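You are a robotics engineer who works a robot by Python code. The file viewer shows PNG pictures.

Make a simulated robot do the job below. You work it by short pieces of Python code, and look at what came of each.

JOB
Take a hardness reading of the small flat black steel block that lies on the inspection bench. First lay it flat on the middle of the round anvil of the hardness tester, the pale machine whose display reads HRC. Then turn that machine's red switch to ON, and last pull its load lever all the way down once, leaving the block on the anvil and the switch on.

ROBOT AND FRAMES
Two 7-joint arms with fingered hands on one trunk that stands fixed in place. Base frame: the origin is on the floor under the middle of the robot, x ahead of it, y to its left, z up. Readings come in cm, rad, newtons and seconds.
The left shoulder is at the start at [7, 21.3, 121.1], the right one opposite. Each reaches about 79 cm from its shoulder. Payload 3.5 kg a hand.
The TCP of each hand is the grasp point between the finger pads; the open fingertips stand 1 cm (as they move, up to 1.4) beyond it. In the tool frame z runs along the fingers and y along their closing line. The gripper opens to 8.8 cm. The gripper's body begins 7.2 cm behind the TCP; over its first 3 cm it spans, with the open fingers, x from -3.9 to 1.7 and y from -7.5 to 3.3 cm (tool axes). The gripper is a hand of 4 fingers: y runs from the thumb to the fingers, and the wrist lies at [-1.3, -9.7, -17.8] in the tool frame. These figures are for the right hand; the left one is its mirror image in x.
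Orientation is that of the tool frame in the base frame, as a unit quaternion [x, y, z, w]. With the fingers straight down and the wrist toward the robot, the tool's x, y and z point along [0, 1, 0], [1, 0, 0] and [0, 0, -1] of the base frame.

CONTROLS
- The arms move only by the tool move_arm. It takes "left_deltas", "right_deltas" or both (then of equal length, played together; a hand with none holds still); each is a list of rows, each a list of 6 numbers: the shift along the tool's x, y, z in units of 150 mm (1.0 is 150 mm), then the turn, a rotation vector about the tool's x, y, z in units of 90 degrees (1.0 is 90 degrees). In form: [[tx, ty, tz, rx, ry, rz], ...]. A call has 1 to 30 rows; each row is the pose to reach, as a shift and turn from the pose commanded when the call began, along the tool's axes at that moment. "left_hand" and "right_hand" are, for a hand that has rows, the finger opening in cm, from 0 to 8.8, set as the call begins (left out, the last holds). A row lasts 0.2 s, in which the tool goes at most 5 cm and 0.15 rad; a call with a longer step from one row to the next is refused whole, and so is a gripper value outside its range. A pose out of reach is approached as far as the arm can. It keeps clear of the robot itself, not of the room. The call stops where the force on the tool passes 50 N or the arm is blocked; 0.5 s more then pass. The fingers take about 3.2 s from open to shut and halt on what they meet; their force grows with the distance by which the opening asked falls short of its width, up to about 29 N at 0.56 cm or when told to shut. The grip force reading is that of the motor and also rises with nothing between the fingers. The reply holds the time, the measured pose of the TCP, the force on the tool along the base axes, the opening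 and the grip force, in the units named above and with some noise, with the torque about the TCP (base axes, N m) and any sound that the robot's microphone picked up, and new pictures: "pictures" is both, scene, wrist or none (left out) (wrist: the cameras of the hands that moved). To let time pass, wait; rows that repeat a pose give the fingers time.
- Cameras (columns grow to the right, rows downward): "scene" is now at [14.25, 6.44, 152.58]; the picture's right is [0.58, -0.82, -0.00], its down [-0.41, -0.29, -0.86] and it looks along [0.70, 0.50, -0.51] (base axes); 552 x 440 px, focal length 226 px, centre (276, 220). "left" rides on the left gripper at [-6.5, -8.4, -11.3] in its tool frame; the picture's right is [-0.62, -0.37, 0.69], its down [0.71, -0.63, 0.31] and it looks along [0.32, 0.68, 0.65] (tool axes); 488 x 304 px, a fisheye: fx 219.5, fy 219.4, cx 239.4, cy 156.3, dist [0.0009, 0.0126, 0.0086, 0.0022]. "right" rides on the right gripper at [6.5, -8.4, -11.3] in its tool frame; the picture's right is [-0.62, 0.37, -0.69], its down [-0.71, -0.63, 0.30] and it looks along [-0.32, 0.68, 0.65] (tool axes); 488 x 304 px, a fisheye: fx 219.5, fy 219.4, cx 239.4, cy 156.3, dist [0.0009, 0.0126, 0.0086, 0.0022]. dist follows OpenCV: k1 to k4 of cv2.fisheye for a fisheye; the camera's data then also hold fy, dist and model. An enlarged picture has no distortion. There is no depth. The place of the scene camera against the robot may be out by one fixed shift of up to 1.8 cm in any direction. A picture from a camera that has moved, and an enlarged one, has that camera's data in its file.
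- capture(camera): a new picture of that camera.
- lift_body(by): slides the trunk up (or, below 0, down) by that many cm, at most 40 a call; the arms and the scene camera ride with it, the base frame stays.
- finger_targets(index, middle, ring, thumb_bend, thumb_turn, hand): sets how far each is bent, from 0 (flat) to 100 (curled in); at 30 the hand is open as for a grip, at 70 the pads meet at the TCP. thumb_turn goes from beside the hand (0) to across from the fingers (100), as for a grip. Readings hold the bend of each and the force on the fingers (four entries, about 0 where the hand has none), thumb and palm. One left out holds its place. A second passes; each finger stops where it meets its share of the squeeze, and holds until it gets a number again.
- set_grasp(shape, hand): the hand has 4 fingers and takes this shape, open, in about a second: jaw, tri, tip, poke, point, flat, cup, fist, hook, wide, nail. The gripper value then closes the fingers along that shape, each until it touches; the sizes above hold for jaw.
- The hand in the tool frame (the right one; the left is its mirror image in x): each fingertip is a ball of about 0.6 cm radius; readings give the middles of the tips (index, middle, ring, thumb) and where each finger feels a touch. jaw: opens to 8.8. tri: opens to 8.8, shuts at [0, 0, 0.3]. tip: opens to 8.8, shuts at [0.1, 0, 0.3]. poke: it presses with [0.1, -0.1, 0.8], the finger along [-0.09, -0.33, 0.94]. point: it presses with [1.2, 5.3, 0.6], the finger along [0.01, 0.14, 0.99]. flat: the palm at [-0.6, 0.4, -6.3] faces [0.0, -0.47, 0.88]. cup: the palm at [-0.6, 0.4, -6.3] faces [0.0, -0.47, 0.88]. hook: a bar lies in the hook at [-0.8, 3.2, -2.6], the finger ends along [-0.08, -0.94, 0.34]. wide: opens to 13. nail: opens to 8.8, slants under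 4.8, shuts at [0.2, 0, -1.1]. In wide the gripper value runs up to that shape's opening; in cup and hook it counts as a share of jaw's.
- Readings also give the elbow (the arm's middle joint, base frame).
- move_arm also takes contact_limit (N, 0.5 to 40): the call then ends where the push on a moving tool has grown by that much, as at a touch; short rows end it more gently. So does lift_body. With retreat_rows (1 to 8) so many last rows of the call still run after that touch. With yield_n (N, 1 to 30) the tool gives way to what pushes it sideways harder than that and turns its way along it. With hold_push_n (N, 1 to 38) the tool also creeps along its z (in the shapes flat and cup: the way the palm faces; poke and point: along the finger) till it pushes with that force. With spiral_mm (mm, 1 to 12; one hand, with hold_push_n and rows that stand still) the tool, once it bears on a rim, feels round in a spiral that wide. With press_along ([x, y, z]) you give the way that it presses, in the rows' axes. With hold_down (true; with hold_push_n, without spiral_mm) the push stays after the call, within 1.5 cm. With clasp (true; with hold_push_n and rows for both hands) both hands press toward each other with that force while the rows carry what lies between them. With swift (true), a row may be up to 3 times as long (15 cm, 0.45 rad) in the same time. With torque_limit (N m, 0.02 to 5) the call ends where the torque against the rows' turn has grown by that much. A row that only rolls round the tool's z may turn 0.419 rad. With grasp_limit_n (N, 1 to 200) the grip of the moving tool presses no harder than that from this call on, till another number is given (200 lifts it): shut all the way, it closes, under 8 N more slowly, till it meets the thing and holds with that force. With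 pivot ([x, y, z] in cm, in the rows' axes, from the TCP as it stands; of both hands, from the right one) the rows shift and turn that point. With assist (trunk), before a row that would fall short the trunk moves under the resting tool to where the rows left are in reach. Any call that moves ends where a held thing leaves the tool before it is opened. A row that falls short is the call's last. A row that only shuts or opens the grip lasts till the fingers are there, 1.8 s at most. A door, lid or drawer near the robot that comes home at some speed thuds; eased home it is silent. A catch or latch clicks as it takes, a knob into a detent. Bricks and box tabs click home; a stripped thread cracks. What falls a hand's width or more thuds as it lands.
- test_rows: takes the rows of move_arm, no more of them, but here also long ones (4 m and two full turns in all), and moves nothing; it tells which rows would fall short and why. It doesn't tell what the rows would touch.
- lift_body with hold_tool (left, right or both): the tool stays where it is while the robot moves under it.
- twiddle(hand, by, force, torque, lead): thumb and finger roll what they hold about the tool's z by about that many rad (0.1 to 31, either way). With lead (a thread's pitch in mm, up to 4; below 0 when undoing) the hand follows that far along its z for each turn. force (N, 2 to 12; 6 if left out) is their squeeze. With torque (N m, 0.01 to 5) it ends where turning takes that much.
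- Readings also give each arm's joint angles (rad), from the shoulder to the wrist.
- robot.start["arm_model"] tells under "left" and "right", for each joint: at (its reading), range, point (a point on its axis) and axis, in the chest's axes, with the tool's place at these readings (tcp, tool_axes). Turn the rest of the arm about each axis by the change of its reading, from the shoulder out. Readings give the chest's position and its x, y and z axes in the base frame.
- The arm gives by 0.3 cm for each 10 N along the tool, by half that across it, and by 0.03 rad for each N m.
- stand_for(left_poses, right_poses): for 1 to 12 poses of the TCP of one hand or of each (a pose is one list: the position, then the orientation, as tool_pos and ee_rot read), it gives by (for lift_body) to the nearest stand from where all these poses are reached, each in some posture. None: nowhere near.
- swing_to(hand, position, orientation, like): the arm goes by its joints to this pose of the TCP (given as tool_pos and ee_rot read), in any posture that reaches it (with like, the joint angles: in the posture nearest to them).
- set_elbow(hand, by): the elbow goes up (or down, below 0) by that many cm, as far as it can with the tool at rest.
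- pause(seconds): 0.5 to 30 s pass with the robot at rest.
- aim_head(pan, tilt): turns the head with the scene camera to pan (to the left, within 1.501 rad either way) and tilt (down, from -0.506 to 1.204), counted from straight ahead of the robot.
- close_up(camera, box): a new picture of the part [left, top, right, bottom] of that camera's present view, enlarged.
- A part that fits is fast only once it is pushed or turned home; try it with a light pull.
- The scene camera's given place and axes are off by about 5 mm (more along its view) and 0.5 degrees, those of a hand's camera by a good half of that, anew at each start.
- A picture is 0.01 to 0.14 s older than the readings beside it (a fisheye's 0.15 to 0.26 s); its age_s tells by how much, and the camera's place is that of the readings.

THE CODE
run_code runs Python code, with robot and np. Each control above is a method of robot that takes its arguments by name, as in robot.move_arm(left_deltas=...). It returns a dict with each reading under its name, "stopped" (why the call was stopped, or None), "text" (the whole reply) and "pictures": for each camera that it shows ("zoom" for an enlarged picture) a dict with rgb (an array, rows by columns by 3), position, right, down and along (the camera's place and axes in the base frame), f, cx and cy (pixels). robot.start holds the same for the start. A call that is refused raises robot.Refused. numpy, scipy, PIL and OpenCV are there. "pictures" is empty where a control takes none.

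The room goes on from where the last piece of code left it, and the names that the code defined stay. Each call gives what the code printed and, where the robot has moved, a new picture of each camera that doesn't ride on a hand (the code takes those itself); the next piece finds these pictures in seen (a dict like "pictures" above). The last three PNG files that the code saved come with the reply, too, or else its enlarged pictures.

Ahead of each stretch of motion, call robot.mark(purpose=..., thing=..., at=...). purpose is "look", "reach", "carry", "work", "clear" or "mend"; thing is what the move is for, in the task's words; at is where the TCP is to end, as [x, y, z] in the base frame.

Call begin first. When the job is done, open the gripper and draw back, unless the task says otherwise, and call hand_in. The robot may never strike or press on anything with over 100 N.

Request:
begin()

```text
The code runs in /workdir/runs/start0.
clock: 0.0
left_tool_pos: [49.98, 21.37, 141.9]
left_ee_rot: [0.708, 0.707, 0.0, -0.001]
left_ft_force: [-0.2, -0.8, 0.4]
left_wrist_torque: [0.05, 0.02, -0.02]
left_width: 8.77
left_gripper_force: 0.1
left_shape: jaw
left_bend: [30.0, 30.0, 30.0, 30.0, 97.0]
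left_finger forces: [0.0, 0.1, 0.1, 0.0, 0.0, 0.0]
left_fingertips: [[-0.52, 4.94, 0.14], [0.97, 5.0, 0.27], [2.28, 4.94, -0.05], [0.0, -5.0, 0.16]]
left_joint angles: [2.958, 0.14, 0.422, 1.11, 0.963, -1.077, -0.703]
left_elbow: [14.9, 24.16, 149.58]
right_tool_pos: [46.92, 1.74, 148.39]
right_ee_rot: [0.707, 0.707, -0.001, 0.0]
right_ft_force: [0.9, -0.8, -0.6]
right_wrist_torque: [0.0, 0.02, -0.01]
right_width: 8.77
right_gripper_force: 0.2
right_shape: jaw
right_bend: [30.0, 30.0, 30.0, 30.0, 97.0]
right_finger forces: [0.0, 0.0, 0.0, 0.0, 0.0, 0.0]
right_fingertips: [[0.51, 4.85, 0.35], [-0.9, 5.04, 0.29], [-2.29, 5.01, -0.04], [-0.05, -5.01, 0.07]]
right_joint angles: [2.84, -0.318, 0.225, 0.541, -0.108, -1.614, 0.496]
right_elbow: [18.06, -11.53, 146.75]
trunk travel left (down, up): [-77.4, 6.6]
chest position: [0.24, 0.16, 121.05]
chest axes: [[1.0, 0.0, -0.0024], [0.0, 1.0, -0.0009], [0.0024, 0.0009, 1.0]]
head pan, tilt: [0.618, 0.531]
at 0 s; pictures: scene
```

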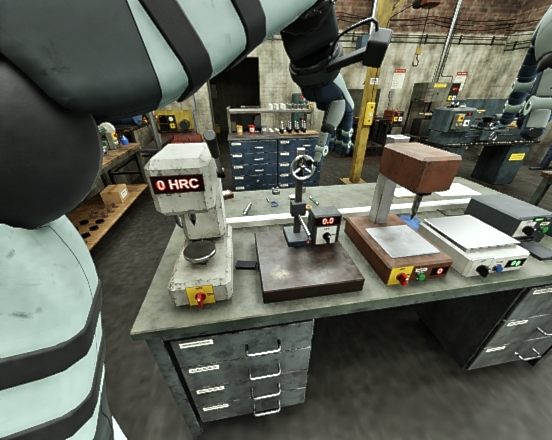

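```python
from PIL import Image
print(robot.start.keys())
p=robot.start['pictures']['scene']
print({k:v for k,v in p.items() if k!='rgb'})
print(robot.start['arm_model'])
def cu(cam,box,name):
    r=robot.close_up(camera=cam,box=box)
    z=r['pictures']['zoom']
    Image.fromarray(z['rgb']).save(name)
    print(name,z['rgb'].shape,{k:v for k,v in z.items() if k!='rgb'})
    return z
z1=cu('scene',[120,120,320,320],'a.png')
z2=cu('scene',[170,225,270,325],'b.png')
z3=cu('scene',[150,120,250,220],'c.png')
```

```text
dict_keys(['stopped', 'text', 'clock', 'left_tool_pos', 'left_ee_rot', 'left_ft_force', 'left_wrist_torque', 'left_width', 'left_gripper_force', 'left_shape', 'left_bend', 'left_finger forces', 'left_fingertips', 'left_joint angles', 'left_elbow', 'right_tool_pos', 'right_ee_rot', 'right_ft_force', 'right_wrist_torque', 'right_width', 'right_gripper_force', 'right_shape', 'right_bend', 'right_finger forces', 'right_fingertips', 'right_joint angles', 'right_elbow', 'trunk travel left (down, up)', 'chest position', 'chest axes', 'head pan, tilt', 'pictures', 'arm_model'])
{'position': array([ 14.25,   6.44, 152.58]), 'right': array([ 5.792e-01, -8.152e-01, -7.000e-04]), 'down': array([-0.415 , -0.2941, -0.861 ]), 'along': array([ 0.7017,  0.4989, -0.5086]), 'f': 226.2, 'cx': 276.0, 'cy': 220.0, 'age_s': 0.089}
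{'left': {'at': [2.95903, 0.14032, 0.42324, 1.11003, 0.9636, -1.07722, -0.70267], 'range': [[-1.15192, 2.96706], [-0.40143, 2.56563], [-2.56563, 2.56563], [0.03491, 2.51327], [-1.46608, 1.46608], [-2.00713, 2.00713], [-3.00197, 3.00197]], 'point': [[6.7, 14.44, 0.04], [6.7, 21.18, 0.05], [8.27, 22.42, 8.68], [14.56, 24.11, 28.49], [33.61, 18.3, 38.63], [39.55, 22.41, 38.84], [42.88, 22.42, 34.46]], 'axis': [[0.0, -1.0, -0.0009], [-0.9838, -0.0002, 0.1791], [-0.1773, -0.1391, -0.9743], [0.3812, 0.903, -0.1983], [-0.2447, 0.3054, 0.9203], [0.5147, -0.7634, 0.3902], [-0.6048, -0.0007, 0.7964]], 'slides': [False, False, False, False, False, False, False], 'tcp': [49.31, 21.17, 21.1], 'tool_axes': [[-0.0001, 1.0, 0.0009], [1.0, 0.0001, 0.0038], [0.0038, 0.0009, -1.0]]}, 'right': {'at': [2.83895, -0.31713, 0.22585, 0.54175, -0.10856, -1.6153, 0.4955], 'range': [[-1.15192, 2.96706], [-0.40143, 2.56563], [-2.56563, 2.56563], [0.03491, 2.51327], [-1.46608, 1.46608], [-2.00713, 2.00713], [-3.00197, 3.00197]], 'point': [[6.7, -14.64, 0.02], [6.7, -21.39, 0.01], [9.19, -18.64, 8.05], [17.63, -11.6, 25.78], [31.53, -3.32, 41.2], [36.4, 0.11, 45.3], [39.72, 0.11, 40.92]], 'axis': [[0.0, -1.0, -0.0009], [0.9553, 0.0003, -0.2957], [0.281, 0.311, 0.9079], [-0.3038, 0.9262, -0.2233], [0.6351, 0.0222, -0.7721], [0.3789, -0.88, 0.2864], [0.6046, 0.0011, -0.7965]], 'slides': [False, False, False, False, False, False, False], 'tcp': [46.15, 1.39, 27.55], 'tool_axes': [[-0.0002, 1.0, 0.0012], [1.0, 0.0002, 0.0035], [0.0035, 0.0012, -1.0]]}}
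a.png (440, 552, 3) {'position': array([ 14.25,   6.44, 152.58]), 'right': array([ 5.792e-01, -8.152e-01, -7.000e-04]), 'down': array([-0.415 , -0.2941, -0.861 ]), 'along': array([ 0.7017,  0.4989, -0.5086]), 'f': 497.6, 'cx': 399.2, 'cy': 220.0, 'age_s': 0.089}
b.png (440, 552, 3) {'position': array([ 14.25,   6.44, 152.58]), 'right': array([ 5.792e-01, -8.152e-01, -7.000e-04]), 'down': array([-0.415 , -0.2941, -0.861 ]), 'along': array([ 0.7017,  0.4989, -0.5086]), 'f': 995.1, 'cx': 522.4, 'cy': -22.0, 'age_s': 0.089}
c.png (440, 552, 3) {'position': array([ 14.25,   6.44, 152.58]), 'right': array([ 5.792e-01, -8.152e-01, -7.000e-04]), 'down': array([-0.415 , -0.2941, -0.861 ]), 'along': array([ 0.7017,  0.4989, -0.5086]), 'f': 995.1, 'cx': 610.4, 'cy': 440.0, 'age_s': 0.089}
at 0 s; pictures: a.png, b.png, c.png
```

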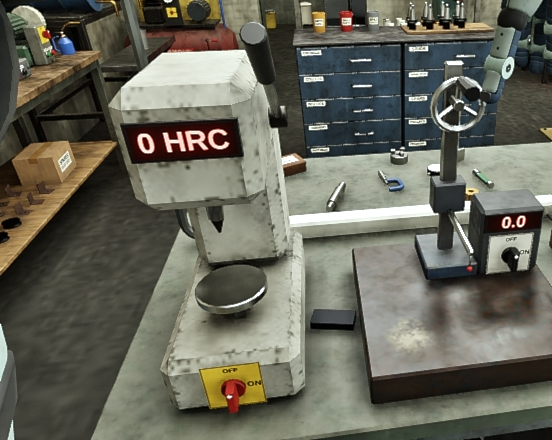

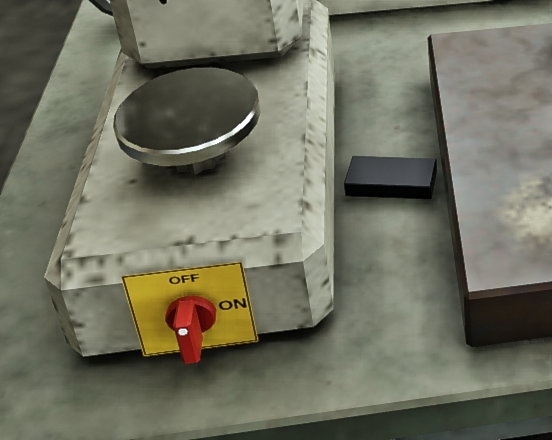

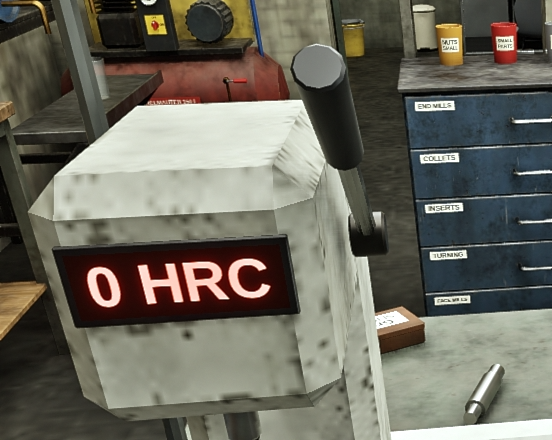

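```python
caps={}
for c in ['left','right']:
    r=robot.capture(camera=c)
    caps[c]=r['pictures'][c]
    print({k:v for k,v in caps[c].items() if k!='rgb'})
    Image.fromarray(caps[c]['rgb']).resize((976,608),Image.LANCZOS).save(c+'.png')
```

```text
{'position': array([ 41.66,  14.9 , 153.27]), 'right': array([-0.3665, -0.6218, -0.6921]), 'down': array([-0.6306,  0.7129, -0.3066]), 'along': array([ 0.6841,  0.3241, -0.6534]), 'f': 219.5, 'cx': 239.4, 'cy': 156.3, 'fy': 219.4, 'dist': array([0.0009, 0.0126, 0.0086, 0.0022]), 'model': 'fisheye', 'age_s': 0.207}
{'position': array([ 38.58,   8.27, 159.8 ]), 'right': array([ 0.3697, -0.6192,  0.6928]), 'down': array([-0.629 , -0.7155, -0.3039]), 'along': array([ 0.6838, -0.3233, -0.6541]), 'f': 219.5, 'cx': 239.4, 'cy': 156.3, 'fy': 219.4, 'dist': array([0.0009, 0.0126, 0.0086, 0.0022]), 'model': 'fisheye', 'age_s': 0.245}
at 0 s; pictures: left.png, right.png
```

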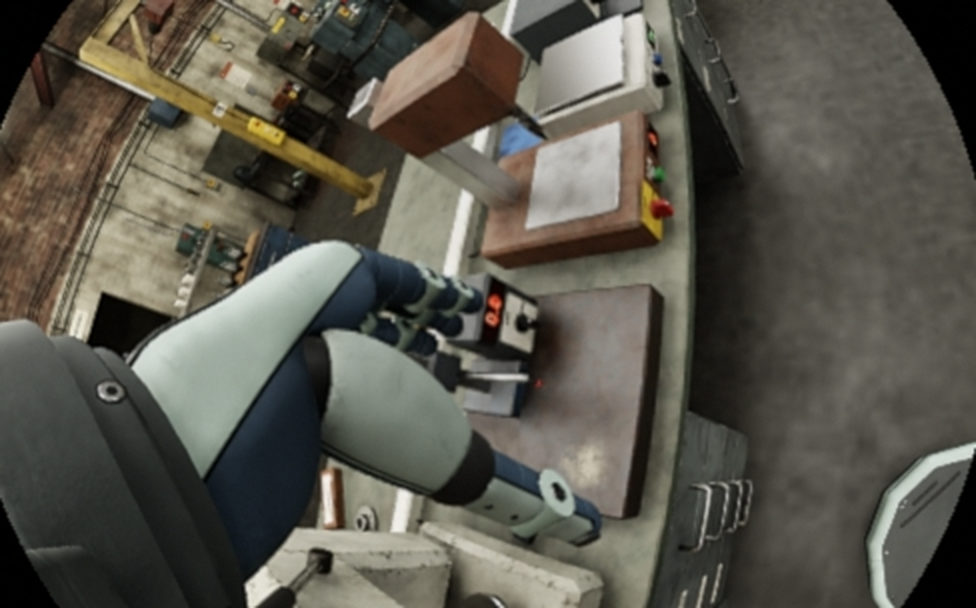

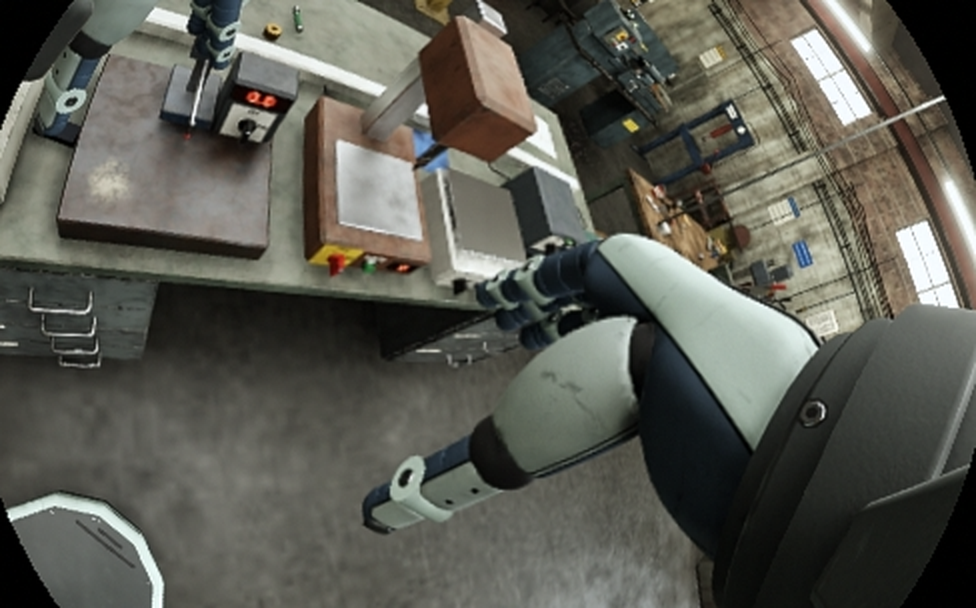

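```python
import cv2
from scipy.spatial.transform import Rotation as Rot
def ray(p,u,v):
    if p.get('model')=='fisheye':
        K=np.array([[p['f'],0,p['cx']],[0,p['fy'],p['cy']],[0,0,1]])
        x=(u-p['cx'])/p['f']; y=(v-p['cy'])/p['fy']
        td=np.hypot(x,y); t=td
        k=p['dist']
        for i in range(30):
            t=t-(t*(1+k[0]*t**2+k[1]*t**4+k[2]*t**6+k[3]*t**8)-td)/(1+3*k[0]*t**2+5*k[1]*t**4+7*k[2]*t**6+9*k[3]*t**8)
        d=np.array([np.sin(t)*x/td,np.sin(t)*y/td,np.cos(t)])
    else:
        d=np.array([(u-p['cx'])/p['f'],(v-p['cy'])/p.get('fy',p['f']),1])
    w=d[0]*np.array(p['right'])+d[1]*np.array(p['down'])+d[2]*np.array(p['along'])
    return np.array(p['position'],float),w/np.linalg.norm(w)
def proj(p,X):
    d=np.array(X,float)-p['position']
    x,y,z=d@p['right'],d@p['down'],d@p['along']
    if p.get('model')=='fisheye':
        r=np.hypot(x,y); t=np.arctan2(r,z); k=p['dist']
        td=t*(1+k[0]*t**2+k[1]*t**4+k[2]*t**6+k[3]*t**8)
        return np.array([p['cx']+p['f']*td*x/r,p['cy']+p['fy']*td*y/r])
    return np.array([p['cx']+p['f']*x/z,p['cy']+p.get('fy',p['f'])*y/z])
def tri(*obs):
    A=np.zeros((3,3));b=np.zeros(3);rs=[]
    for p,u,v in obs:
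        o,d=ray(p,u,v); M=np.eye(3)-np.outer(d,d); A+=M;b+=M@o; rs.append((o,M))
    X=np.linalg.solve(A,b)
    return X.round(2),[round(float(np.linalg.norm(M@(X-o))),2) for o,M in rs]
def onz(p,u,v,z):
    o,d=ray(p,u,v); return (o+d*(z-o[2])/d[2]).round(2)
S0=robot.start['pictures']['scene']
za=cu('scene',[240,190,380,310],'a.png')
zb=cu('left',[200,110,360,300],'b.png')
zc=cu('right',[0,10,150,140],'c.png')
```

```text
a.png (440, 552, 3) {'position': array([ 14.25,   6.44, 152.58]), 'right': array([ 5.792e-01, -8.152e-01, -7.000e-04]), 'down': array([-0.415 , -0.2941, -0.861 ]), 'along': array([ 0.7017,  0.4989, -0.5086]), 'f': 829.3, 'cx': 151.3, 'cy': 110.0, 'age_s': 0.089}
b.png (488, 488, 3) {'position': array([ 41.66,  14.9 , 153.27]), 'right': array([-0.3665, -0.6218, -0.6921]), 'down': array([-0.6306,  0.7129, -0.3066]), 'along': array([ 0.6841,  0.3241, -0.6534]), 'f': 442.4, 'cx': 130.3, 'cy': 105.3, 'age_s': 0.207}
c.png (488, 488, 3) {'position': array([ 38.58,   8.27, 159.8 ]), 'right': array([ 0.3697, -0.6192,  0.6928]), 'down': array([-0.629 , -0.7155, -0.3039]), 'along': array([ 0.6838, -0.3233, -0.6541]), 'f': 236.2, 'cx': 506.4, 'cy': 506.4, 'age_s': 0.245}
at 0 s; pictures: a.png, b.png, c.png
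```

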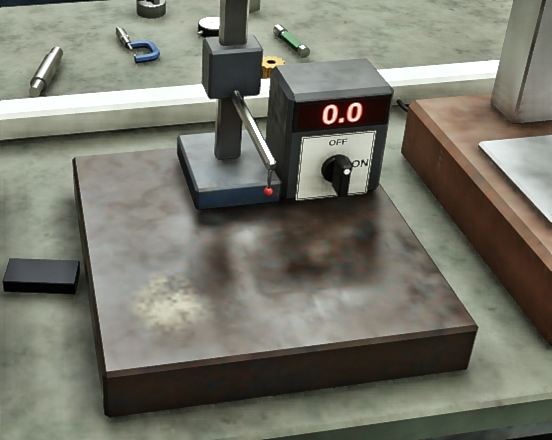

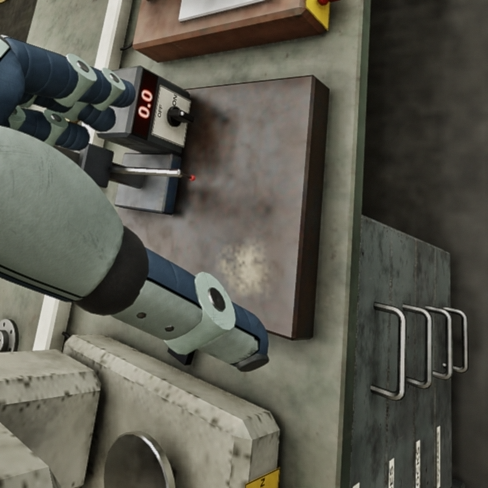

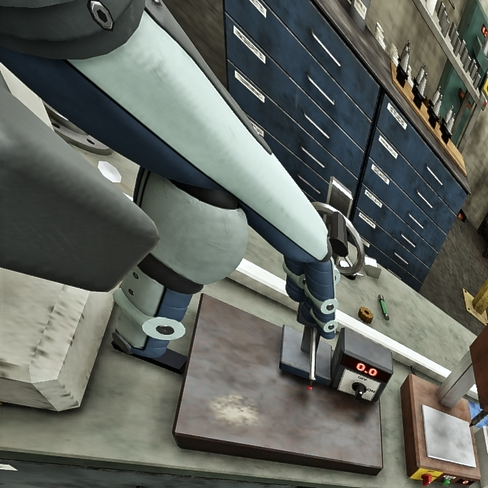

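```python
print('red ball',tri((za,268.5,191),(zb,193,178),(zc,310.5,386.5)))
print('plate FR top',tri((za,477,326),(zb,313,75),(zc,382,469)))
print('plate FL top',tri((za,105,371),(zb,292,338),(zc,174,431)))
print('plate FR bot',tri((za,468,368),(zb,329,90)))
print('plate FL bot',tri((za,107,416),(zb,312,338),(zc,177,446)))
print('plate BL top',tri((za,74,157),(zc,202,294)))
zd=cu('left',[130,240,330,304],'a.png')
ze=cu('left',[110,250,190,304],'b.png')
zf=cu('left',[220,250,330,304],'c.png')
```

```text
red ball (array([ 73.44,  35.6 , 105.51]), [0.87, 0.44, 0.58])
plate FR top (array([77.61, 15.44, 95.84]), [1.11, 0.62, 0.53])
plate FL top (array([53.65, 40.18, 95.7 ]), [0.67, 0.27, 0.53])
plate FR bot (array([77.88, 15.21, 89.97]), [1.07, 1.07])
plate FL bot (array([53.35, 40.11, 90.31]), [0.87, 0.23, 0.67])
plate BL top (array([76.48, 62.57, 97.21]), [0.49, 0.49])
a.png (488, 488, 3) {'position': array([ 41.66,  14.9 , 153.27]), 'right': array([-0.3665, -0.6218, -0.6921]), 'down': array([-0.6306,  0.7129, -0.3066]), 'along': array([ 0.6841,  0.3241, -0.6534]), 'f': 416.9, 'cx': 270.7, 'cy': -22.8, 'age_s': 0.207}
b.png (488, 488, 3) {'position': array([ 41.66,  14.9 , 153.27]), 'right': array([-0.3665, -0.6218, -0.6921]), 'down': array([-0.6306,  0.7129, -0.3066]), 'along': array([ 0.6841,  0.3241, -0.6534]), 'f': 874.9, 'cx': 701.4, 'cy': -359.4, 'age_s': 0.207}
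c.png (488, 488, 3) {'position': array([ 41.66,  14.9 , 153.27]), 'right': array([-0.3665, -0.6218, -0.6921]), 'down': array([-0.6306,  0.7129, -0.3066]), 'along': array([ 0.6841,  0.3241, -0.6534]), 'f': 780.7, 'cx': 81.3, 'cy': -265.5, 'age_s': 0.207}
at 0 s; pictures: a.png, b.png, c.png
```

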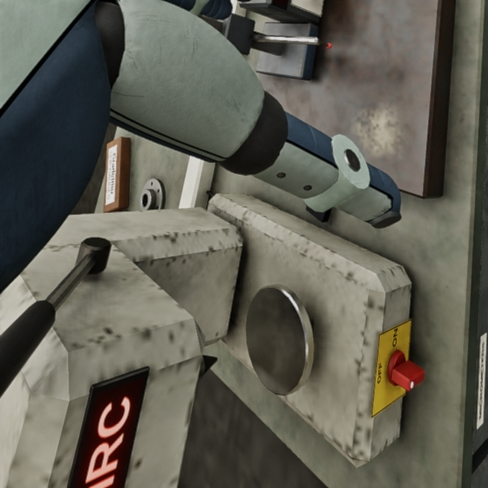

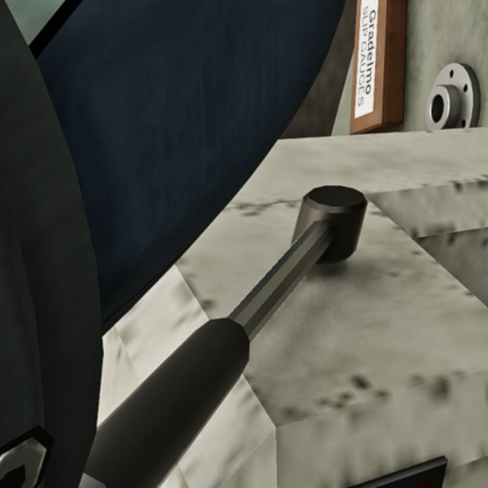

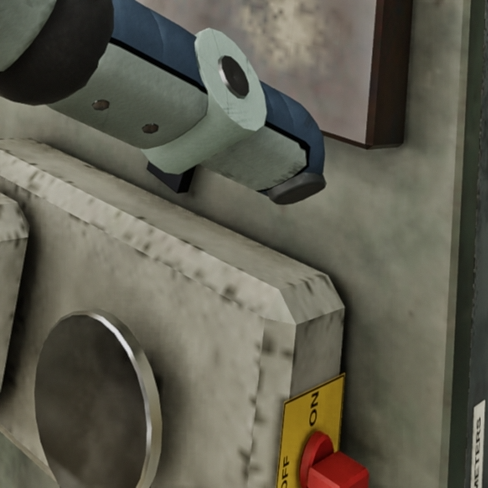

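```python
pts={'dot':[(z2,183,331.5),(zd,412,384)],
'yTL':[(z2,123,277),(zd,372,416)],
'yTR':[(z2,242,263),(zd,380,334),(zf,284,403)],
'yBR':[(z2,258,341),(zd,411,320),(zf,345,373)],
'anvil':[(z2,186,110),(zd,276,341)],
'indent':[(z1,219,232),(zd,217,358)],
'dTR':[(z3,288,235),(zd,92,385)],
'dBR':[(z3,300,314),(zd,149,367),(ze,446,457)],
'hubend':[(z3,383,234),(ze,336,196)],
'ball':[(za,268.5,191),(zb,193,178),(zc,310.5,386.5)],
'FRt':[(za,477,326),(zb,313,75),(zc,382,469)],
'FLt':[(za,105,371),(zb,292,338),(zc,174,431)],
'FLb':[(za,107,416),(zb,312,338),(zc,177,446)],
'FRb':[(za,468,368),(zb,329,90)],
'gripstart':[(z3,347,160),(ze,228,340)],
'blkFLbot':[(z2,346,196),(zf,188,192)],
'blkFLtop':[(z2,344,183),(zf,178,193)],
}
for k,v in pts.items(): print(k,tri(*v))
for n,(u,v) in {'FL':(344,183),'FR':(433,186),'BR':(436,158),'BL':(351,156)}.items():
    print(n,onz(z2,u,v,91.3))
zg=cu('scene',[225,245,270,285],'a.png')
zh=cu('scene',[178,278,223,318],'b.png')
zi=cu('right',[15,45,55,85],'c.png')
```

```text
dot (array([39.06, 53.6 , 95.95]), [0.31, 0.31])
yTL (array([38.46, 58.59, 98.72]), [0.26, 0.26])
yTR (array([44.12, 52.89, 98.9 ]), [0.5, 0.2, 0.31])
yBR (array([44.12, 53.02, 90.62]), [0.63, 0.42, 0.22])
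anvil (array([ 48.31,  62.39, 105.69]), [0.37, 0.37])
indent (array([ 48.75,  62.88, 114.76]), [0.1, 0.1])
dTR (array([ 48.33,  53.25, 133.75]), [0.02, 0.02])
dBR (array([ 48.33,  53.48, 128.92]), [0.1, 0.06, 0.05])
hubend (array([ 60.21,  58.83, 129.48]), [0.08, 0.08])
ball (array([ 73.44,  35.6 , 105.51]), [0.87, 0.44, 0.58])
FRt (array([77.61, 15.44, 95.84]), [1.11, 0.62, 0.53])
FLt (array([53.65, 40.18, 95.7 ]), [0.67, 0.27, 0.53])
FLb (array([53.35, 40.11, 90.31]), [0.87, 0.23, 0.67])
FRb (array([77.88, 15.21, 89.97]), [1.07, 1.07])
gripstart (array([ 53.53,  53.51, 136.85]), [0.02, 0.02])
blkFLbot (array([59.61, 58.72, 90.46]), [0.55, 0.55])
blkFLtop (array([59.58, 58.69, 92.  ]), [0.49, 0.49])
FL [60.03 58.66 91.3 ]
FR [64.35 51.89 91.3 ]
BR [67.42 54.09 91.3 ]
BL [63.06 60.71 91.3 ]
a.png (440, 552, 3) {'position': array([ 14.25,   6.44, 152.58]), 'right': array([ 5.792e-01, -8.152e-01, -7.000e-04]), 'down': array([-0.415 , -0.2941, -0.861 ]), 'along': array([ 0.7017,  0.4989, -0.5086]), 'f': 2487.8, 'cx': 589.5, 'cy': -275.0, 'age_s': 0.089}
b.png (440, 552, 3) {'position': array([ 14.25,   6.44, 152.58]), 'right': array([ 5.792e-01, -8.152e-01, -7.000e-04]), 'down': array([-0.415 , -0.2941, -0.861 ]), 'along': array([ 0.7017,  0.4989, -0.5086]), 'f': 2487.8, 'cx': 1106.5, 'cy': -638.0, 'age_s': 0.089}
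c.png (488, 488, 3) {'position': array([ 38.58,   8.27, 159.8 ]), 'right': array([ 0.3697, -0.6192,  0.6928]), 'down': array([-0.629 , -0.7155, -0.3039]), 'along': array([ 0.6838, -0.3233, -0.6541]), 'f': 807.9, 'cx': 1415.4, 'cy': 774.5, 'age_s': 0.245}
at 0 s; pictures: a.png, b.png, c.png
```

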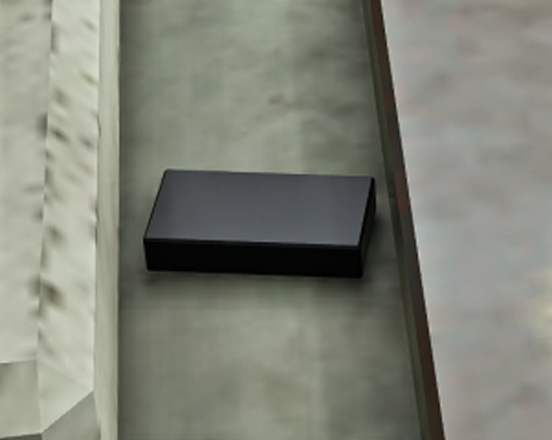

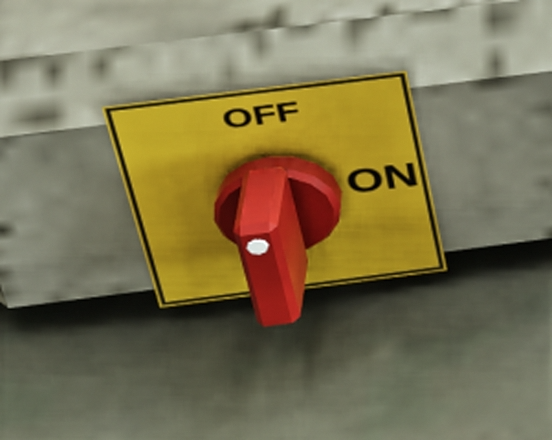

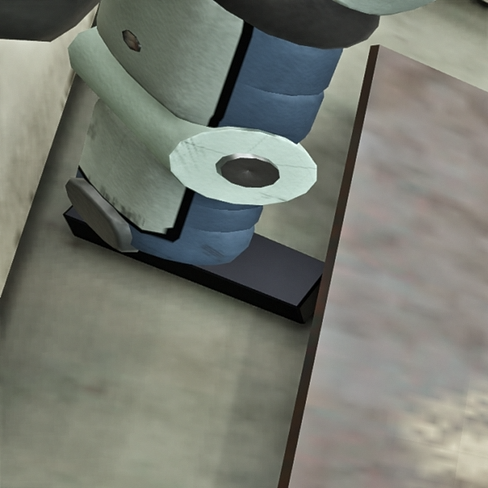

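```python
from scipy.optimize import least_squares
pts['blkFLtop']=[(zg,143,238),(zf,178,193),(zi,63,214)]
pts['blkFLbot']=[(zg,147,271),(zf,188,192),(zi,74,236)]
pts['blkFRtop']=[(zg,361,246),(zi,297,305)]
pts['blkFRbot']=[(zg,363,279),(zi,304,324)]
pts['BLt']=[(z2,432,35),(zi,380,45)]
pts['dot']=[(zh,257.5,246.5),(zd,412,384)]
pts['yTL']=[(zh,103,107),(zd,372,416)]
pts['yTR']=[(zh,409,71),(zf,284,403)]
pts['yBR']=[(zh,448,270),(zf,345,373)]
def camid(p): return tuple(np.round(p['position'],1))
def adj(p,x):
    q=dict(p); R=Rot.from_rotvec(x[3:6]).as_matrix()
    q['position']=np.array(p['position'])+x[:3]
    for k in ['right','down','along']: q[k]=R@np.array(p[k])
    return q
ids=[camid(S0),camid(caps['left']),camid(caps['right'])]
names=[k for k in pts if k not in('hubend','gripstart','anvil')]
def res(x):
    r=[]
    cx=x[:18].reshape(3,6); X=x[18:].reshape(-1,3)
    r+=list(cx[0,:3]/1.0)+list(cx[0,3:]/0.006)
    for i in (1,2): r+=list(cx[i,:3]/0.25)+list(cx[i,3:]/0.005)
    for n,P in zip(names,X):
        for p,u,v in pts[n]:
            q=adj(p,cx[ids.index(camid(p))])
            o,d=ray(q,u,v); e=P-o; e=e/np.linalg.norm(e)
            r+=list(np.cross(d,e)/0.002)
    D=dict(zip(names,X))
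    r+=[(D['FLb'][2]-D['FRb'][2])/0.2,(D['FLb'][2]-D['blkFLbot'][2])/0.2,(D['blkFRbot'][2]-D['blkFLbot'][2])/0.1,(D['blkFRtop'][2]-D['blkFLtop'][2])/0.1,(D['FLt'][2]-D['FRt'][2])/0.1,(D['FLt'][2]-D['BLt'][2])/0.1,(D['yTL'][2]-D['yTR'][2])/0.05]
    return np.array(r)
x0=np.concatenate([np.zeros(18)]+[tri(*pts[n])[0] for n in names])
s=least_squares(res,x0)
cx=s.x[:18].reshape(3,6); print(cx.round(4),s.cost)
D=dict(zip(names,s.x[18:].reshape(-1,3)))
for k,v in D.items(): print(k,v.round(2))
A=lambda p: adj(p,cx[ids.index(camid(p))])
for k in('hubend','gripstart','anvil'): print(k,tri(*[(A(p),u,v) for p,u,v in pts[k]]))
d=D['FRt']-D['FLt'];print(np.degrees(np.arctan2(d[1],d[0])))
d=D['yTR']-D['yTL'];print(np.degrees(np.arctan2(d[1],d[0])))
```

```text
[[ 1.3870e-01  1.1297e+00 -9.3450e-01  4.2000e-03  8.0000e-04  3.8000e-03]
 [ 3.3300e-02  3.8400e-02  9.2900e-02  3.0000e-04  9.0000e-04 -4.1000e-03]
 [-4.2000e-02 -1.0900e-01 -3.4500e-02 -3.0000e-03 -3.0000e-04  2.2000e-03]] 11.377955912069279
dot [39.07 54.83 94.93]
yTL [38.44 59.95 97.78]
yTR [44.32 54.12 97.78]
yBR [44.31 54.14 89.33]
indent [ 49.23  65.09 113.29]
dTR [ 48.91  55.5  132.67]
dBR [ 48.87  55.63 127.71]
ball [ 74.75  36.89 103.46]
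FRt [78.4  15.96 94.42]
FLt [53.87 41.06 94.42]
FLb [53.62 41.07 88.78]
FRb [78.35 16.04 88.8 ]
blkFLbot [60.16 60.48 88.72]
blkFLtop [60.26 60.64 90.05]
blkFRtop [64.51 53.98 90.05]
blkFRbot [64.36 53.76 88.72]
BLt [78.46 65.38 94.42]
hubend (array([ 61.78,  62.09, 127.86]), [0.02, 0.02])
gripstart (array([ 54.58,  56.24, 135.7 ]), [0.05, 0.05])
anvil (array([ 48.7 ,  64.42, 104.17]), [0.12, 0.12])
-45.662203765885394
-44.77055038078588
at 0 s; pictures: none, as the robot has not moved
```

```python
zj=cu('scene',[250,0,420,170],'a.png')
zk=cu('scene',[145,180,235,270],'b.png')
zl=cu('scene',[450,0,552,150],'c.png')
```

```text
a.png (440, 552, 3) {'position': array([ 14.25,   6.44, 152.58]), 'right': array([ 5.792e-01, -8.152e-01, -7.000e-04]), 'down': array([-0.415 , -0.2941, -0.861 ]), 'along': array([ 0.7017,  0.4989, -0.5086]), 'f': 585.4, 'cx': 123.3, 'cy': 569.4, 'age_s': 0.089}
b.png (440, 552, 3) {'position': array([ 14.25,   6.44, 152.58]), 'right': array([ 5.792e-01, -8.152e-01, -7.000e-04]), 'down': array([-0.415 , -0.2941, -0.861 ]), 'along': array([ 0.7017,  0.4989, -0.5086]), 'f': 1105.7, 'cx': 696.4, 'cy': 195.6, 'age_s': 0.089}
c.png (440, 552, 3) {'position': array([ 14.25,   6.44, 152.58]), 'right': array([ 5.792e-01, -8.152e-01, -7.000e-04]), 'down': array([-0.415 , -0.2941, -0.861 ]), 'along': array([ 0.7017,  0.4989, -0.5086]), 'f': 663.4, 'cx': -257.6, 'cy': 645.3, 'age_s': 0.089}
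at 0 s; pictures: a.png, b.png, c.png
```

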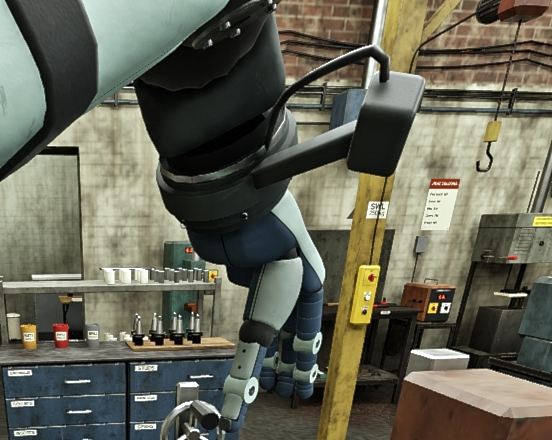

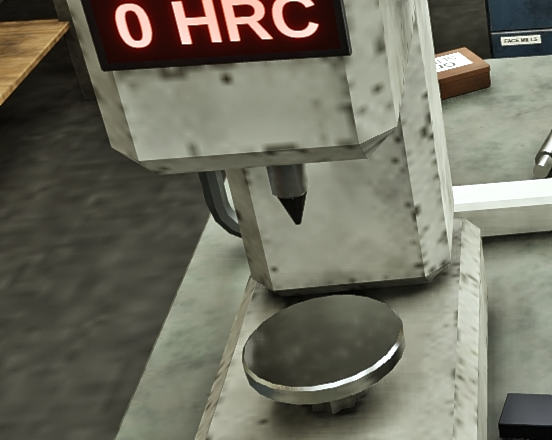

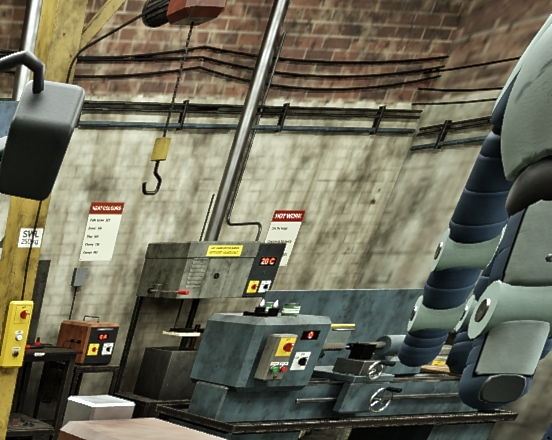

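```python
ang=np.radians(-45.2)
av=np.array([np.cos(ang),np.sin(ang),0]); bv=np.array([-np.sin(ang),np.cos(ang),0]); kv=np.array([0,0,1.])
B=np.stack([av,bv,kv],1)  # bench->base
W=lambda a,b,z: B@np.array([a,b,z],float)
Bc=lambda X: (B.T@np.array(X,float)).round(2)
def onpl(p,u,v,ax,val):
    o,d=ray(p,u,v); o=B.T@o; d=B.T@d
    return (o+d*(val-o[ax])/d[ax]).round(2)
for k,v in D.items(): print(k,Bc(v))
print('head front face BL,BR',onpl(A(zk),136,160,1,74.3),onpl(A(zk),360,144,1,74.3))
print('head front face TL,TR',onpl(A(z3),53,220,1,74.3),onpl(A(z3),276,210,1,74.3))
print('head top front L,R',onpl(A(z3),55,175,1,76.3),onpl(A(z3),271,165,1,76.3))
print('head side front top L,R',onpl(A(z3),29,211,1,76.3),onpl(A(z3),314,198,1,76.3))
print('head bottom front L,R',onpl(A(zk),152,174,1,76.3),onpl(A(zk),366,158,1,76.3))
print('anvil L,R,F,Bk',[onpl(A(zk),u,v,2,104.2) for u,v in [(243,358),(403,326),(318,391),(330,294)]])
print('column base',[onpl(A(zk),u,v,2,98.8) for u,v in [(270,297),(425,286),(450,265)]])
print('base bottom',[onpl(A(z2),u,v,2,88.8) for u,v in [(82,356),(313,326),(333,308)]])
print('lever end',onpl(A(z3),318,66,0,-1.3),'gripstart',onpl(A(z3),347,160,0,-1.3),'hub',onpl(A(z3),370,233,0,-1.3))
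print('blk',[onpl(A(zg),u,v,2,90.05) for u,v in [(143,238),(361,246),(375,177),(164,169)]])
print('bench front',onpl(A(z2),300,421,2,88.8),onpl(A(z2),550,388,2,88.8))
print('shoulder',Bc([7,21.3,121]),'tcp',Bc(robot.start['left_tool_pos']),'rt',Bc(robot.start['right_tool_pos']))
# height gauge, other machine
print(tri((A(S0),385,148),(A(caps['left']),184,61),(A(caps['right']),209,26)))
print(tri((A(S0),425,163),(A(caps['left']),232,44),(A(caps['right']),240,52)))
```

```text
dot [-11.38  66.35  94.93]
yTL [-15.45  69.52  97.78]
yTR [-7.17 69.58 97.78]
yBR [-7.19 69.59 89.33]
indent [-11.5   80.8  113.29]
dTR [ -4.91  73.81 132.67]
dBR [ -5.04  73.87 127.71]
ball [ 26.49  79.04 103.46]
FRt [43.92 66.88 94.42]
FLt [ 8.83 67.16 94.42]
FLb [ 8.64 66.99 88.78]
FRb [43.83 66.89 88.8 ]
blkFLbot [-0.53 85.3  88.72]
blkFLtop [-0.56 85.49 90.05]
blkFRtop [ 7.15 83.8  90.05]
blkFRbot [ 7.21 83.55 88.72]
BLt [  8.9  101.74  94.42]
head front face BL,BR [-17.68  74.3  122.09] [ -5.48  74.3  122.02]
head front face TL,TR [-17.52  74.3  134.1 ] [ -5.41  74.3  134.01]
head top front L,R [-17.47  76.3  136.08] [ -5.58  76.3  136.09]
head side front top L,R [-19.42  76.3  134.1 ] [ -3.45  76.3  134.02]
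head bottom front L,R [-17.8   76.3  120.09] [ -5.63  76.3  120.05]
anvil L,R,F,Bk [array([-16.4 ,  78.87, 104.2 ]), array([ -5.9 ,  80.73, 104.2 ]), array([-10.91,  74.51, 104.2 ]), array([-11.47,  85.59, 104.2 ])]
column base [array([-18.12,  93.95,  98.8 ]), array([-5.67, 93.43, 98.8 ]), array([-3.71, 96.25, 98.8 ])]
base bottom [array([-20.43,  70.8 ,  88.8 ]), array([-3.17, 70.8 , 88.8 ]), array([-1.63, 72.34, 88.8 ])]
lever end [ -1.3   69.22 142.66] gripstart [ -1.3   77.05 135.98] hub [ -1.3   86.13 128.44]
blk [array([-0.57, 85.5 , 90.05]), array([ 7.19, 83.78, 90.05]), array([ 8.01, 87.44, 90.05]), array([ 0.24, 89.19, 90.05])]
bench front [-3.92 62.47 88.8 ] [14.08 62.24 88.8 ]
shoulder [-10.18  19.98 121.  ] tcp [ 20.05  50.52 141.9 ] rt [ 31.83  34.52 148.39]
(array([ 78.48,  19.17, 139.76]), [1.62, 2.89, 1.6])
(array([ 96.41,  11.04, 130.78]), [0.85, 1.45, 0.61])
at 0 s; pictures: none, as the robot has not moved
```

```python
from scipy.spatial.transform import Slerp
AM=robot.start['arm_model']['left']
q0=np.array(AM['at']); lo,hi=np.array(AM['range']).T
PT=np.array(AM['point']); AX=np.array(AM['axis']); AX/=np.linalg.norm(AX,axis=1)[:,None]
T0=np.array(AM['tcp']); R0=Rot.from_matrix(np.array(AM['tool_axes']).T).as_matrix()
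last=robot.start
def fk(q,cz=None):
    cp=np.array(last['chest position'],float); CA=np.array(last['chest axes']).T
    if cz is not None: cp[2]=cz
    R=np.eye(3); t=np.zeros(3); P=[]
    for i in range(7):
        P.append(R@PT[i]+t)
        Ri=Rot.from_rotvec(AX[i]*(q[i]-q0[i])).as_matrix()
        t=t+R@(PT[i]-Ri@PT[i]); R=R@Ri
    return CA@(R@T0+t)+cp, CA@R@R0, np.array(P)@CA.T+cp
def ik(p,R,qi,cz=None,w=0.05):
    def f(q):
        a,b,_=fk(q,cz)
        return np.concatenate([a-p,20*Rot.from_matrix(b@R.T).as_rotvec(),w*(q-qi)])
    s=least_squares(f,np.clip(qi,lo+1e-3,hi-1e-3),bounds=(lo,hi))
    return s.x,float(np.linalg.norm(s.fun[:6]))
def Rdown(head,tilt=0,lean=0):
    # heading in bench degrees from a; tilt: wrist to the right of heading; lean: wrist back
    h=np.radians(head); y=np.array([np.cos(h),np.sin(h),0]); z=np.array([0,0,-1.]); x=np.cross(y,z)
    R=B@np.stack([x,y,z],1)
    return R@Rot.from_euler('x',-lean,degrees=True).as_matrix()@Rot.from_euler('y',tilt,degrees=True).as_matrix()
def cur(r=None):
    r=r or last
    return np.array(r['left_tool_pos'],float),Rot.from_quat(r['left_ee_rot']).as_matrix()
def rows_of(poses,base=None):
    p0,R0_=base or cur()
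    return [list(map(float,np.concatenate([R0_.T@(p-p0)/15,Rot.from_matrix(R0_.T@R).as_rotvec()/(np.pi/2)]))) for p,R in poses]
def pose7(p,R): return list(map(float,p))+list(map(float,Rot.from_matrix(R).as_quat()))
print((B.T@Rdown(77.5,18,5)).round(2))
for tilt,lean in [(0,0),(18,0),(18,5),(18,10)]:
    R=Rdown(77.5,tilt,lean); p=W(4,86.4,90.3)
    print(tilt,lean,robot.stand_for(left_poses=[pose7(p,R)])['text'])
    for cz in (121,115,110,105):
        q,e=ik(p,R,np.array([1.5,0.5,0,0.3,0,-1,0]),cz)
        print('  ',cz,q.round(2),round(e,2),Bc(fk(q,cz)[2][3]))
```

```text
[[-0.93  0.22 -0.28]
 [ 0.18  0.97  0.15]
 [ 0.31  0.09 -0.95]]
0 0 by: None
   121 [ 1.42  0.59  0.11  0.2  -0.   -0.59 -0.04] 0.41 [ -4.82  48.38 114.5 ]
   115 [ 1.7   0.59 -0.05  0.45 -0.   -0.58 -0.04] 0.0 [ -4.78  49.11 115.32]
   110 [ 1.85  0.58 -0.11  0.54  0.03 -0.62 -0.07] 0.0 [ -4.89  48.84 114.09]
   105 [ 1.95  0.57 -0.15  0.53  0.05 -0.71 -0.09] 0.0 [ -4.95  48.42 111.44]
18 0 by: None
   121 [ 1.41  0.45 -0.36  0.2   0.   -0.62  0.2 ] 0.57 [ -2.2   47.69 114.26]
   115 [ 1.62  0.44 -0.21  0.36  0.21 -0.63 -0.1 ] 0.0 [ -0.81  48.03 113.52]
   110 [ 1.78  0.42 -0.27  0.49  0.21 -0.65 -0.13] 0.0 [ -0.55  47.84 112.85]
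   105 [ 1.87  0.41 -0.31  0.48  0.21 -0.73 -0.16] 0.0 [ -0.66  47.52 110.31]
18 5 by: None
   121 [ 1.52  0.43 -0.17  0.41  0.22 -0.41 -0.04] 0.0 [ -0.64  47.68 116.68]
   115 [ 1.76  0.41 -0.24  0.65  0.22 -0.38 -0.07] 0.0 [-1.0000e-01  4.7740e+01  1.1716e+02]
   110 [ 1.89  0.39 -0.29  0.72  0.23 -0.43 -0.1 ] 0.0 [ -0.17  47.25 115.75]
   105 [ 1.99  0.38 -0.32  0.73  0.23 -0.51 -0.13] 0.0 [ -0.37  46.63 113.41]
18 10 by: -10.0
   121 [ 1.61  0.41 -0.19  0.63  0.24 -0.19 -0.  ] 0.0 [8.0000e-02 4.7690e+01 1.1915e+02]
   115 [ 1.81  0.39 -0.25  0.8   0.24 -0.2  -0.04] 0.0 [  0.23  47.45 118.73]
   110 [ 1.94  0.38 -0.29  0.87  0.24 -0.25 -0.07] 0.0 [5.0000e-02 4.6800e+01 1.1729e+02]
   105 [ 2.05  0.36 -0.33  0.89  0.24 -0.33 -0.1 ] 0.0 [ -0.24  45.99 115.08]
at 0 s; pictures: scene
```

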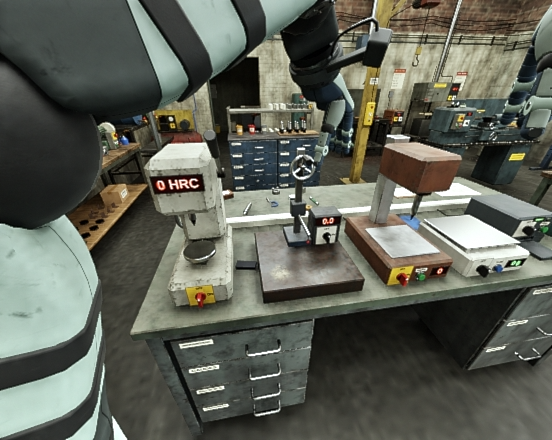

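```python
def interp(keys,step=4.0,astep=0.13,base=None):
    out=[]; p0,R0_=base or cur()
    for p,R in keys:
        rv=Rot.from_matrix(R0_.T@R).as_rotvec()
        n=max(1,int(np.ceil(max(np.linalg.norm(p-p0)/step,np.linalg.norm(rv)/astep))))
        for i in range(1,n+1): out.append((p0+(p-p0)*i/n,R0_@Rot.from_rotvec(rv*i/n).as_matrix()))
        p0,R0_=p,R
    return out
for tilt,lean in [(18,0),(18,5)]:
    R=Rdown(77.5,tilt,lean)
    ps=interp([(W(4,82,102.3),R)],step=4.5)+[(W(4,b,102.3),R) for b in range(83,93)]
    r=robot.test_rows(left_deltas=rows_of(ps)); print(len(ps),r['text'])
    for b in (84,85,86): print(b,robot.stand_for(left_poses=[pose7(W(4,b,90.3),R)])['text'])
```

```text
22 left hand would fall short: row 18, 19, 20, 21, 22 (row 18: the arm is stretched; short by 0.7 cm and 0.0 rad; no clear posture reaches the last pose from here; with assist the robot looks for a place from which the rows are in reach)
left fingertips at the last pose, as now bent (base frame): [[72.3, 64.2, 102.0], [71.7, 65.4, 102.3], [71.0, 66.4, 103.0], [63.7, 59.2, 102.2]]
84 by: -10.0
85 by: None
86 by: None
22 left hand would fall short: row 19, 20, 21, 22 (row 19: the arm is stretched; short by 0.4 cm and 0.0 rad; no clear posture reaches the last pose from here; with assist the robot looks for a place from which the rows are in reach)
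left fingertips at the last pose, as now bent (base frame): [[72.3, 64.2, 102.4], [71.7, 65.4, 102.8], [70.9, 66.4, 103.5], [63.7, 59.2, 101.8]]
84 by: -10.0
85 by: -10.0
86 by: None
at 0 s; pictures: scene
```

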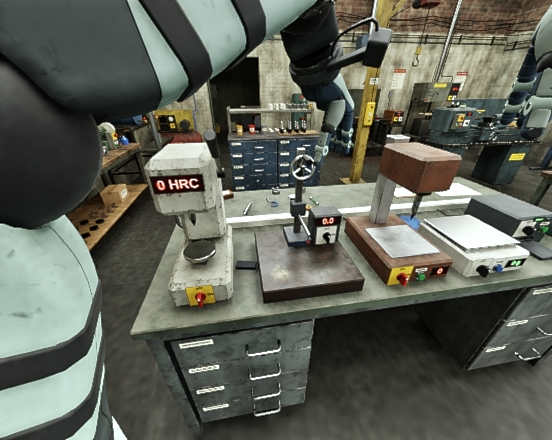

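```python
robot.mark(purpose='reach',thing='small flat black steel block',at=list(map(float,W(4,86.4,90.3).round(1))))
last=robot.lift_body(by=-12)
print(last['text'])
S1=robot.capture(camera='scene')['pictures']['scene']
L1=robot.capture(camera='left')['pictures']['left']
def cuat(cam,pic,X,half,name):
    u,v=proj(pic,X); H,Wd=pic['rgb'].shape[:2]
    box=[int(max(0,u-half)),int(max(0,v-half)),int(min(Wd,u+half)),int(min(H,v+half))]
    r=robot.close_up(camera=cam,box=box); z=r['pictures']['zoom']
    if name: Image.fromarray(z['rgb']).save(name)
    return z
y1=cuat('scene',A1:=adj(S1,cx[0]),W(3.7,86.4,90),20,'a.png')
y2=cuat('scene',A1,W(-11.3,68,93.5),20,'b.png')
y3=cuat('scene',A1,W(-11.3,80,111),40,'c.png')
```

```text
clock: 2.0
left_tool_pos: [49.9, 21.32, 129.93]
left_ee_rot: [0.708, 0.707, -0.001, 0.0]
left_ft_force: [-0.2, 0.2, 0.1]
left_wrist_torque: [0.03, 0.02, 0.01]
left_width: 8.77
left_gripper_force: 0.1
left_shape: jaw
left_bend: [30.0, 30.0, 30.0, 30.0, 97.0]
left_finger forces: [0.1, 0.0, 0.0, 0.0, 0.0, 0.1]
left_fingertips: [[-0.52, 4.94, 0.14], [0.97, 5.0, 0.27], [2.28, 4.94, -0.05], [0.0, -5.0, 0.16]]
left_joint angles: [2.957, 0.14, 0.426, 1.107, 0.972, -1.079, -0.709]
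left_elbow: [14.92, 24.33, 137.61]
right_tool_pos: [46.88, 1.61, 136.37]
right_ee_rot: [0.707, 0.707, -0.001, 0.0]
right_ft_force: [0.4, -0.4, -0.8]
right_wrist_torque: [-0.02, 0.04, 0.0]
right_width: 8.76
right_gripper_force: 0.0
right_shape: jaw
right_bend: [30.0, 30.0, 30.0, 30.0, 97.0]
right_finger forces: [0.0, 0.1, 0.0, 0.0, 0.1, 0.0]
right_fingertips: [[0.51, 4.85, 0.35], [-0.9, 5.04, 0.29], [-2.29, 5.01, -0.04], [-0.05, -5.01, 0.07]]
right_joint angles: [2.836, -0.318, 0.225, 0.538, -0.106, -1.618, 0.492]
right_elbow: [17.99, -11.29, 134.8]
trunk travel left (down, up): [-65.4, 18.6]
chest position: [0.29, 0.19, 109.14]
chest axes: [[1.0, 0.0, -0.0027], [0.0, 1.0, -0.0007], [0.0027, 0.0007, 1.0]]
head pan, tilt: [0.618, 0.531]
at 2 s; pictures: scene, a.png, b.png, c.png
```

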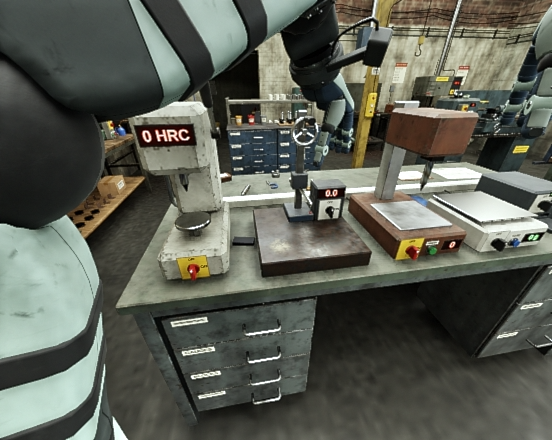

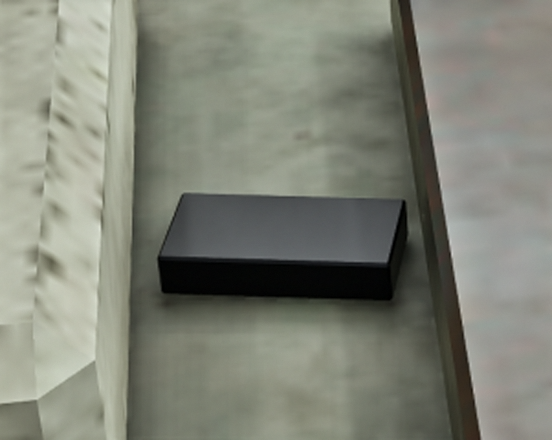

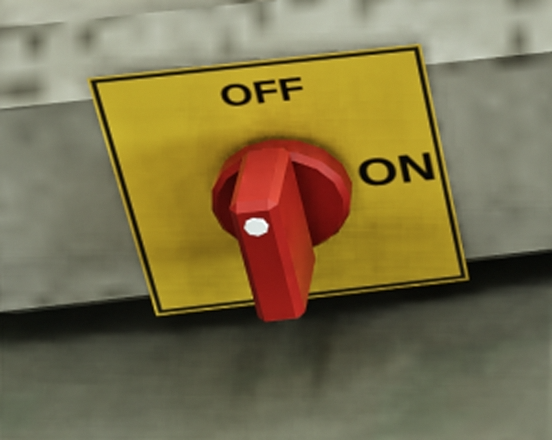

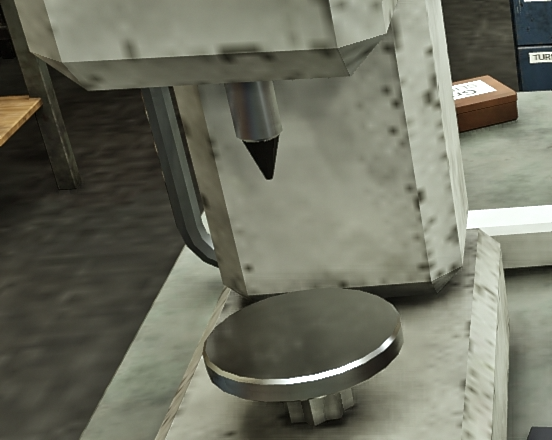

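```python
print(S1['position'],L1['position'])
Image.fromarray(L1['rgb']).resize((976,608),Image.LANCZOS).save('a.png')
y4=cuat('scene',A1,W(26,76,95),65,'b.png')
y5=cuat('left',L1,W(26,72,95),85,'c.png')
```

```text
[ 14.25   6.4  140.64] [ 41.72  14.76 141.12]
at 2 s; pictures: a.png, b.png, c.png
```

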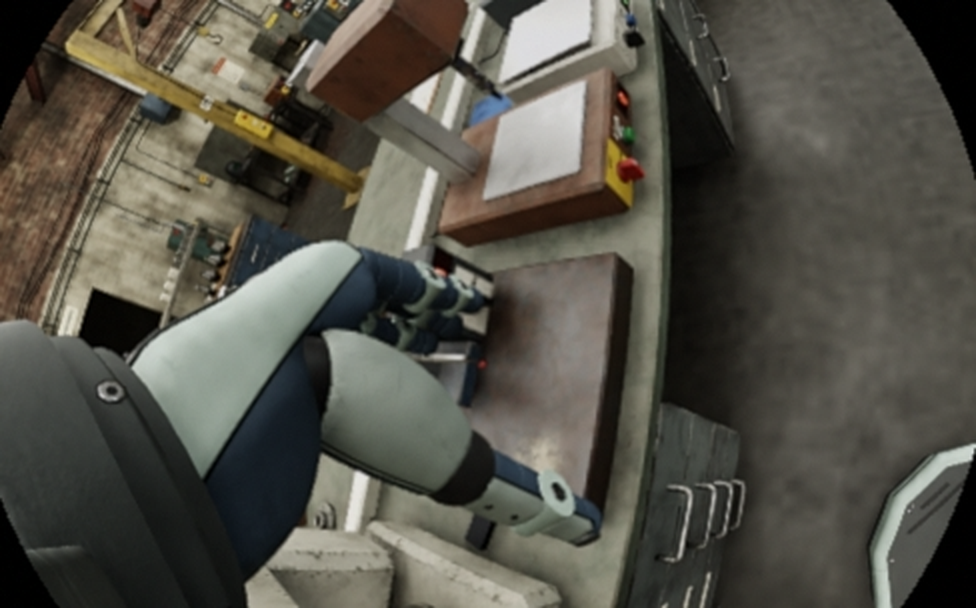

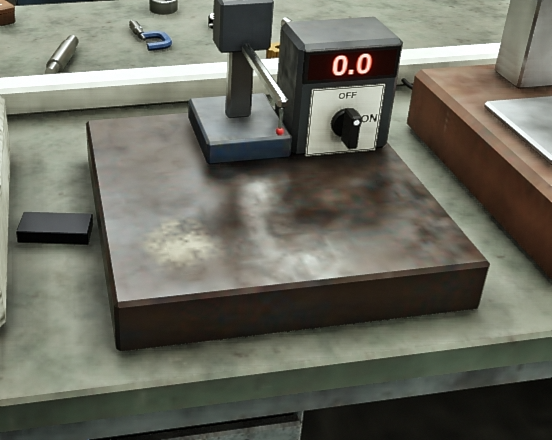

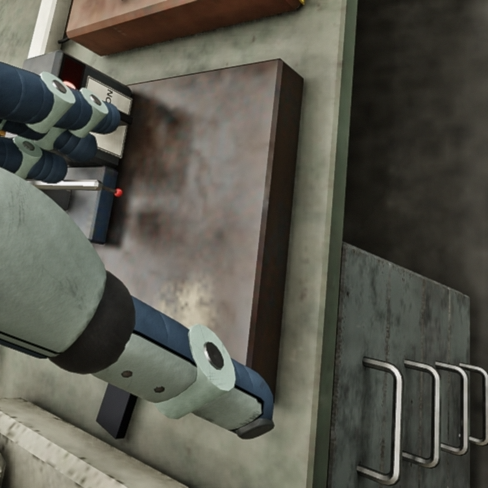

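```python
y6=cuat('left',L1,W(1,86.4,90),20,'a.png')
y7=cuat('left',L1,W(-4,72,95),35,'b.png')
y8=cuat('scene',A1,W(-6,76,130),35,'c.png')
```

```text
at 2 s; pictures: a.png, b.png, c.png
```

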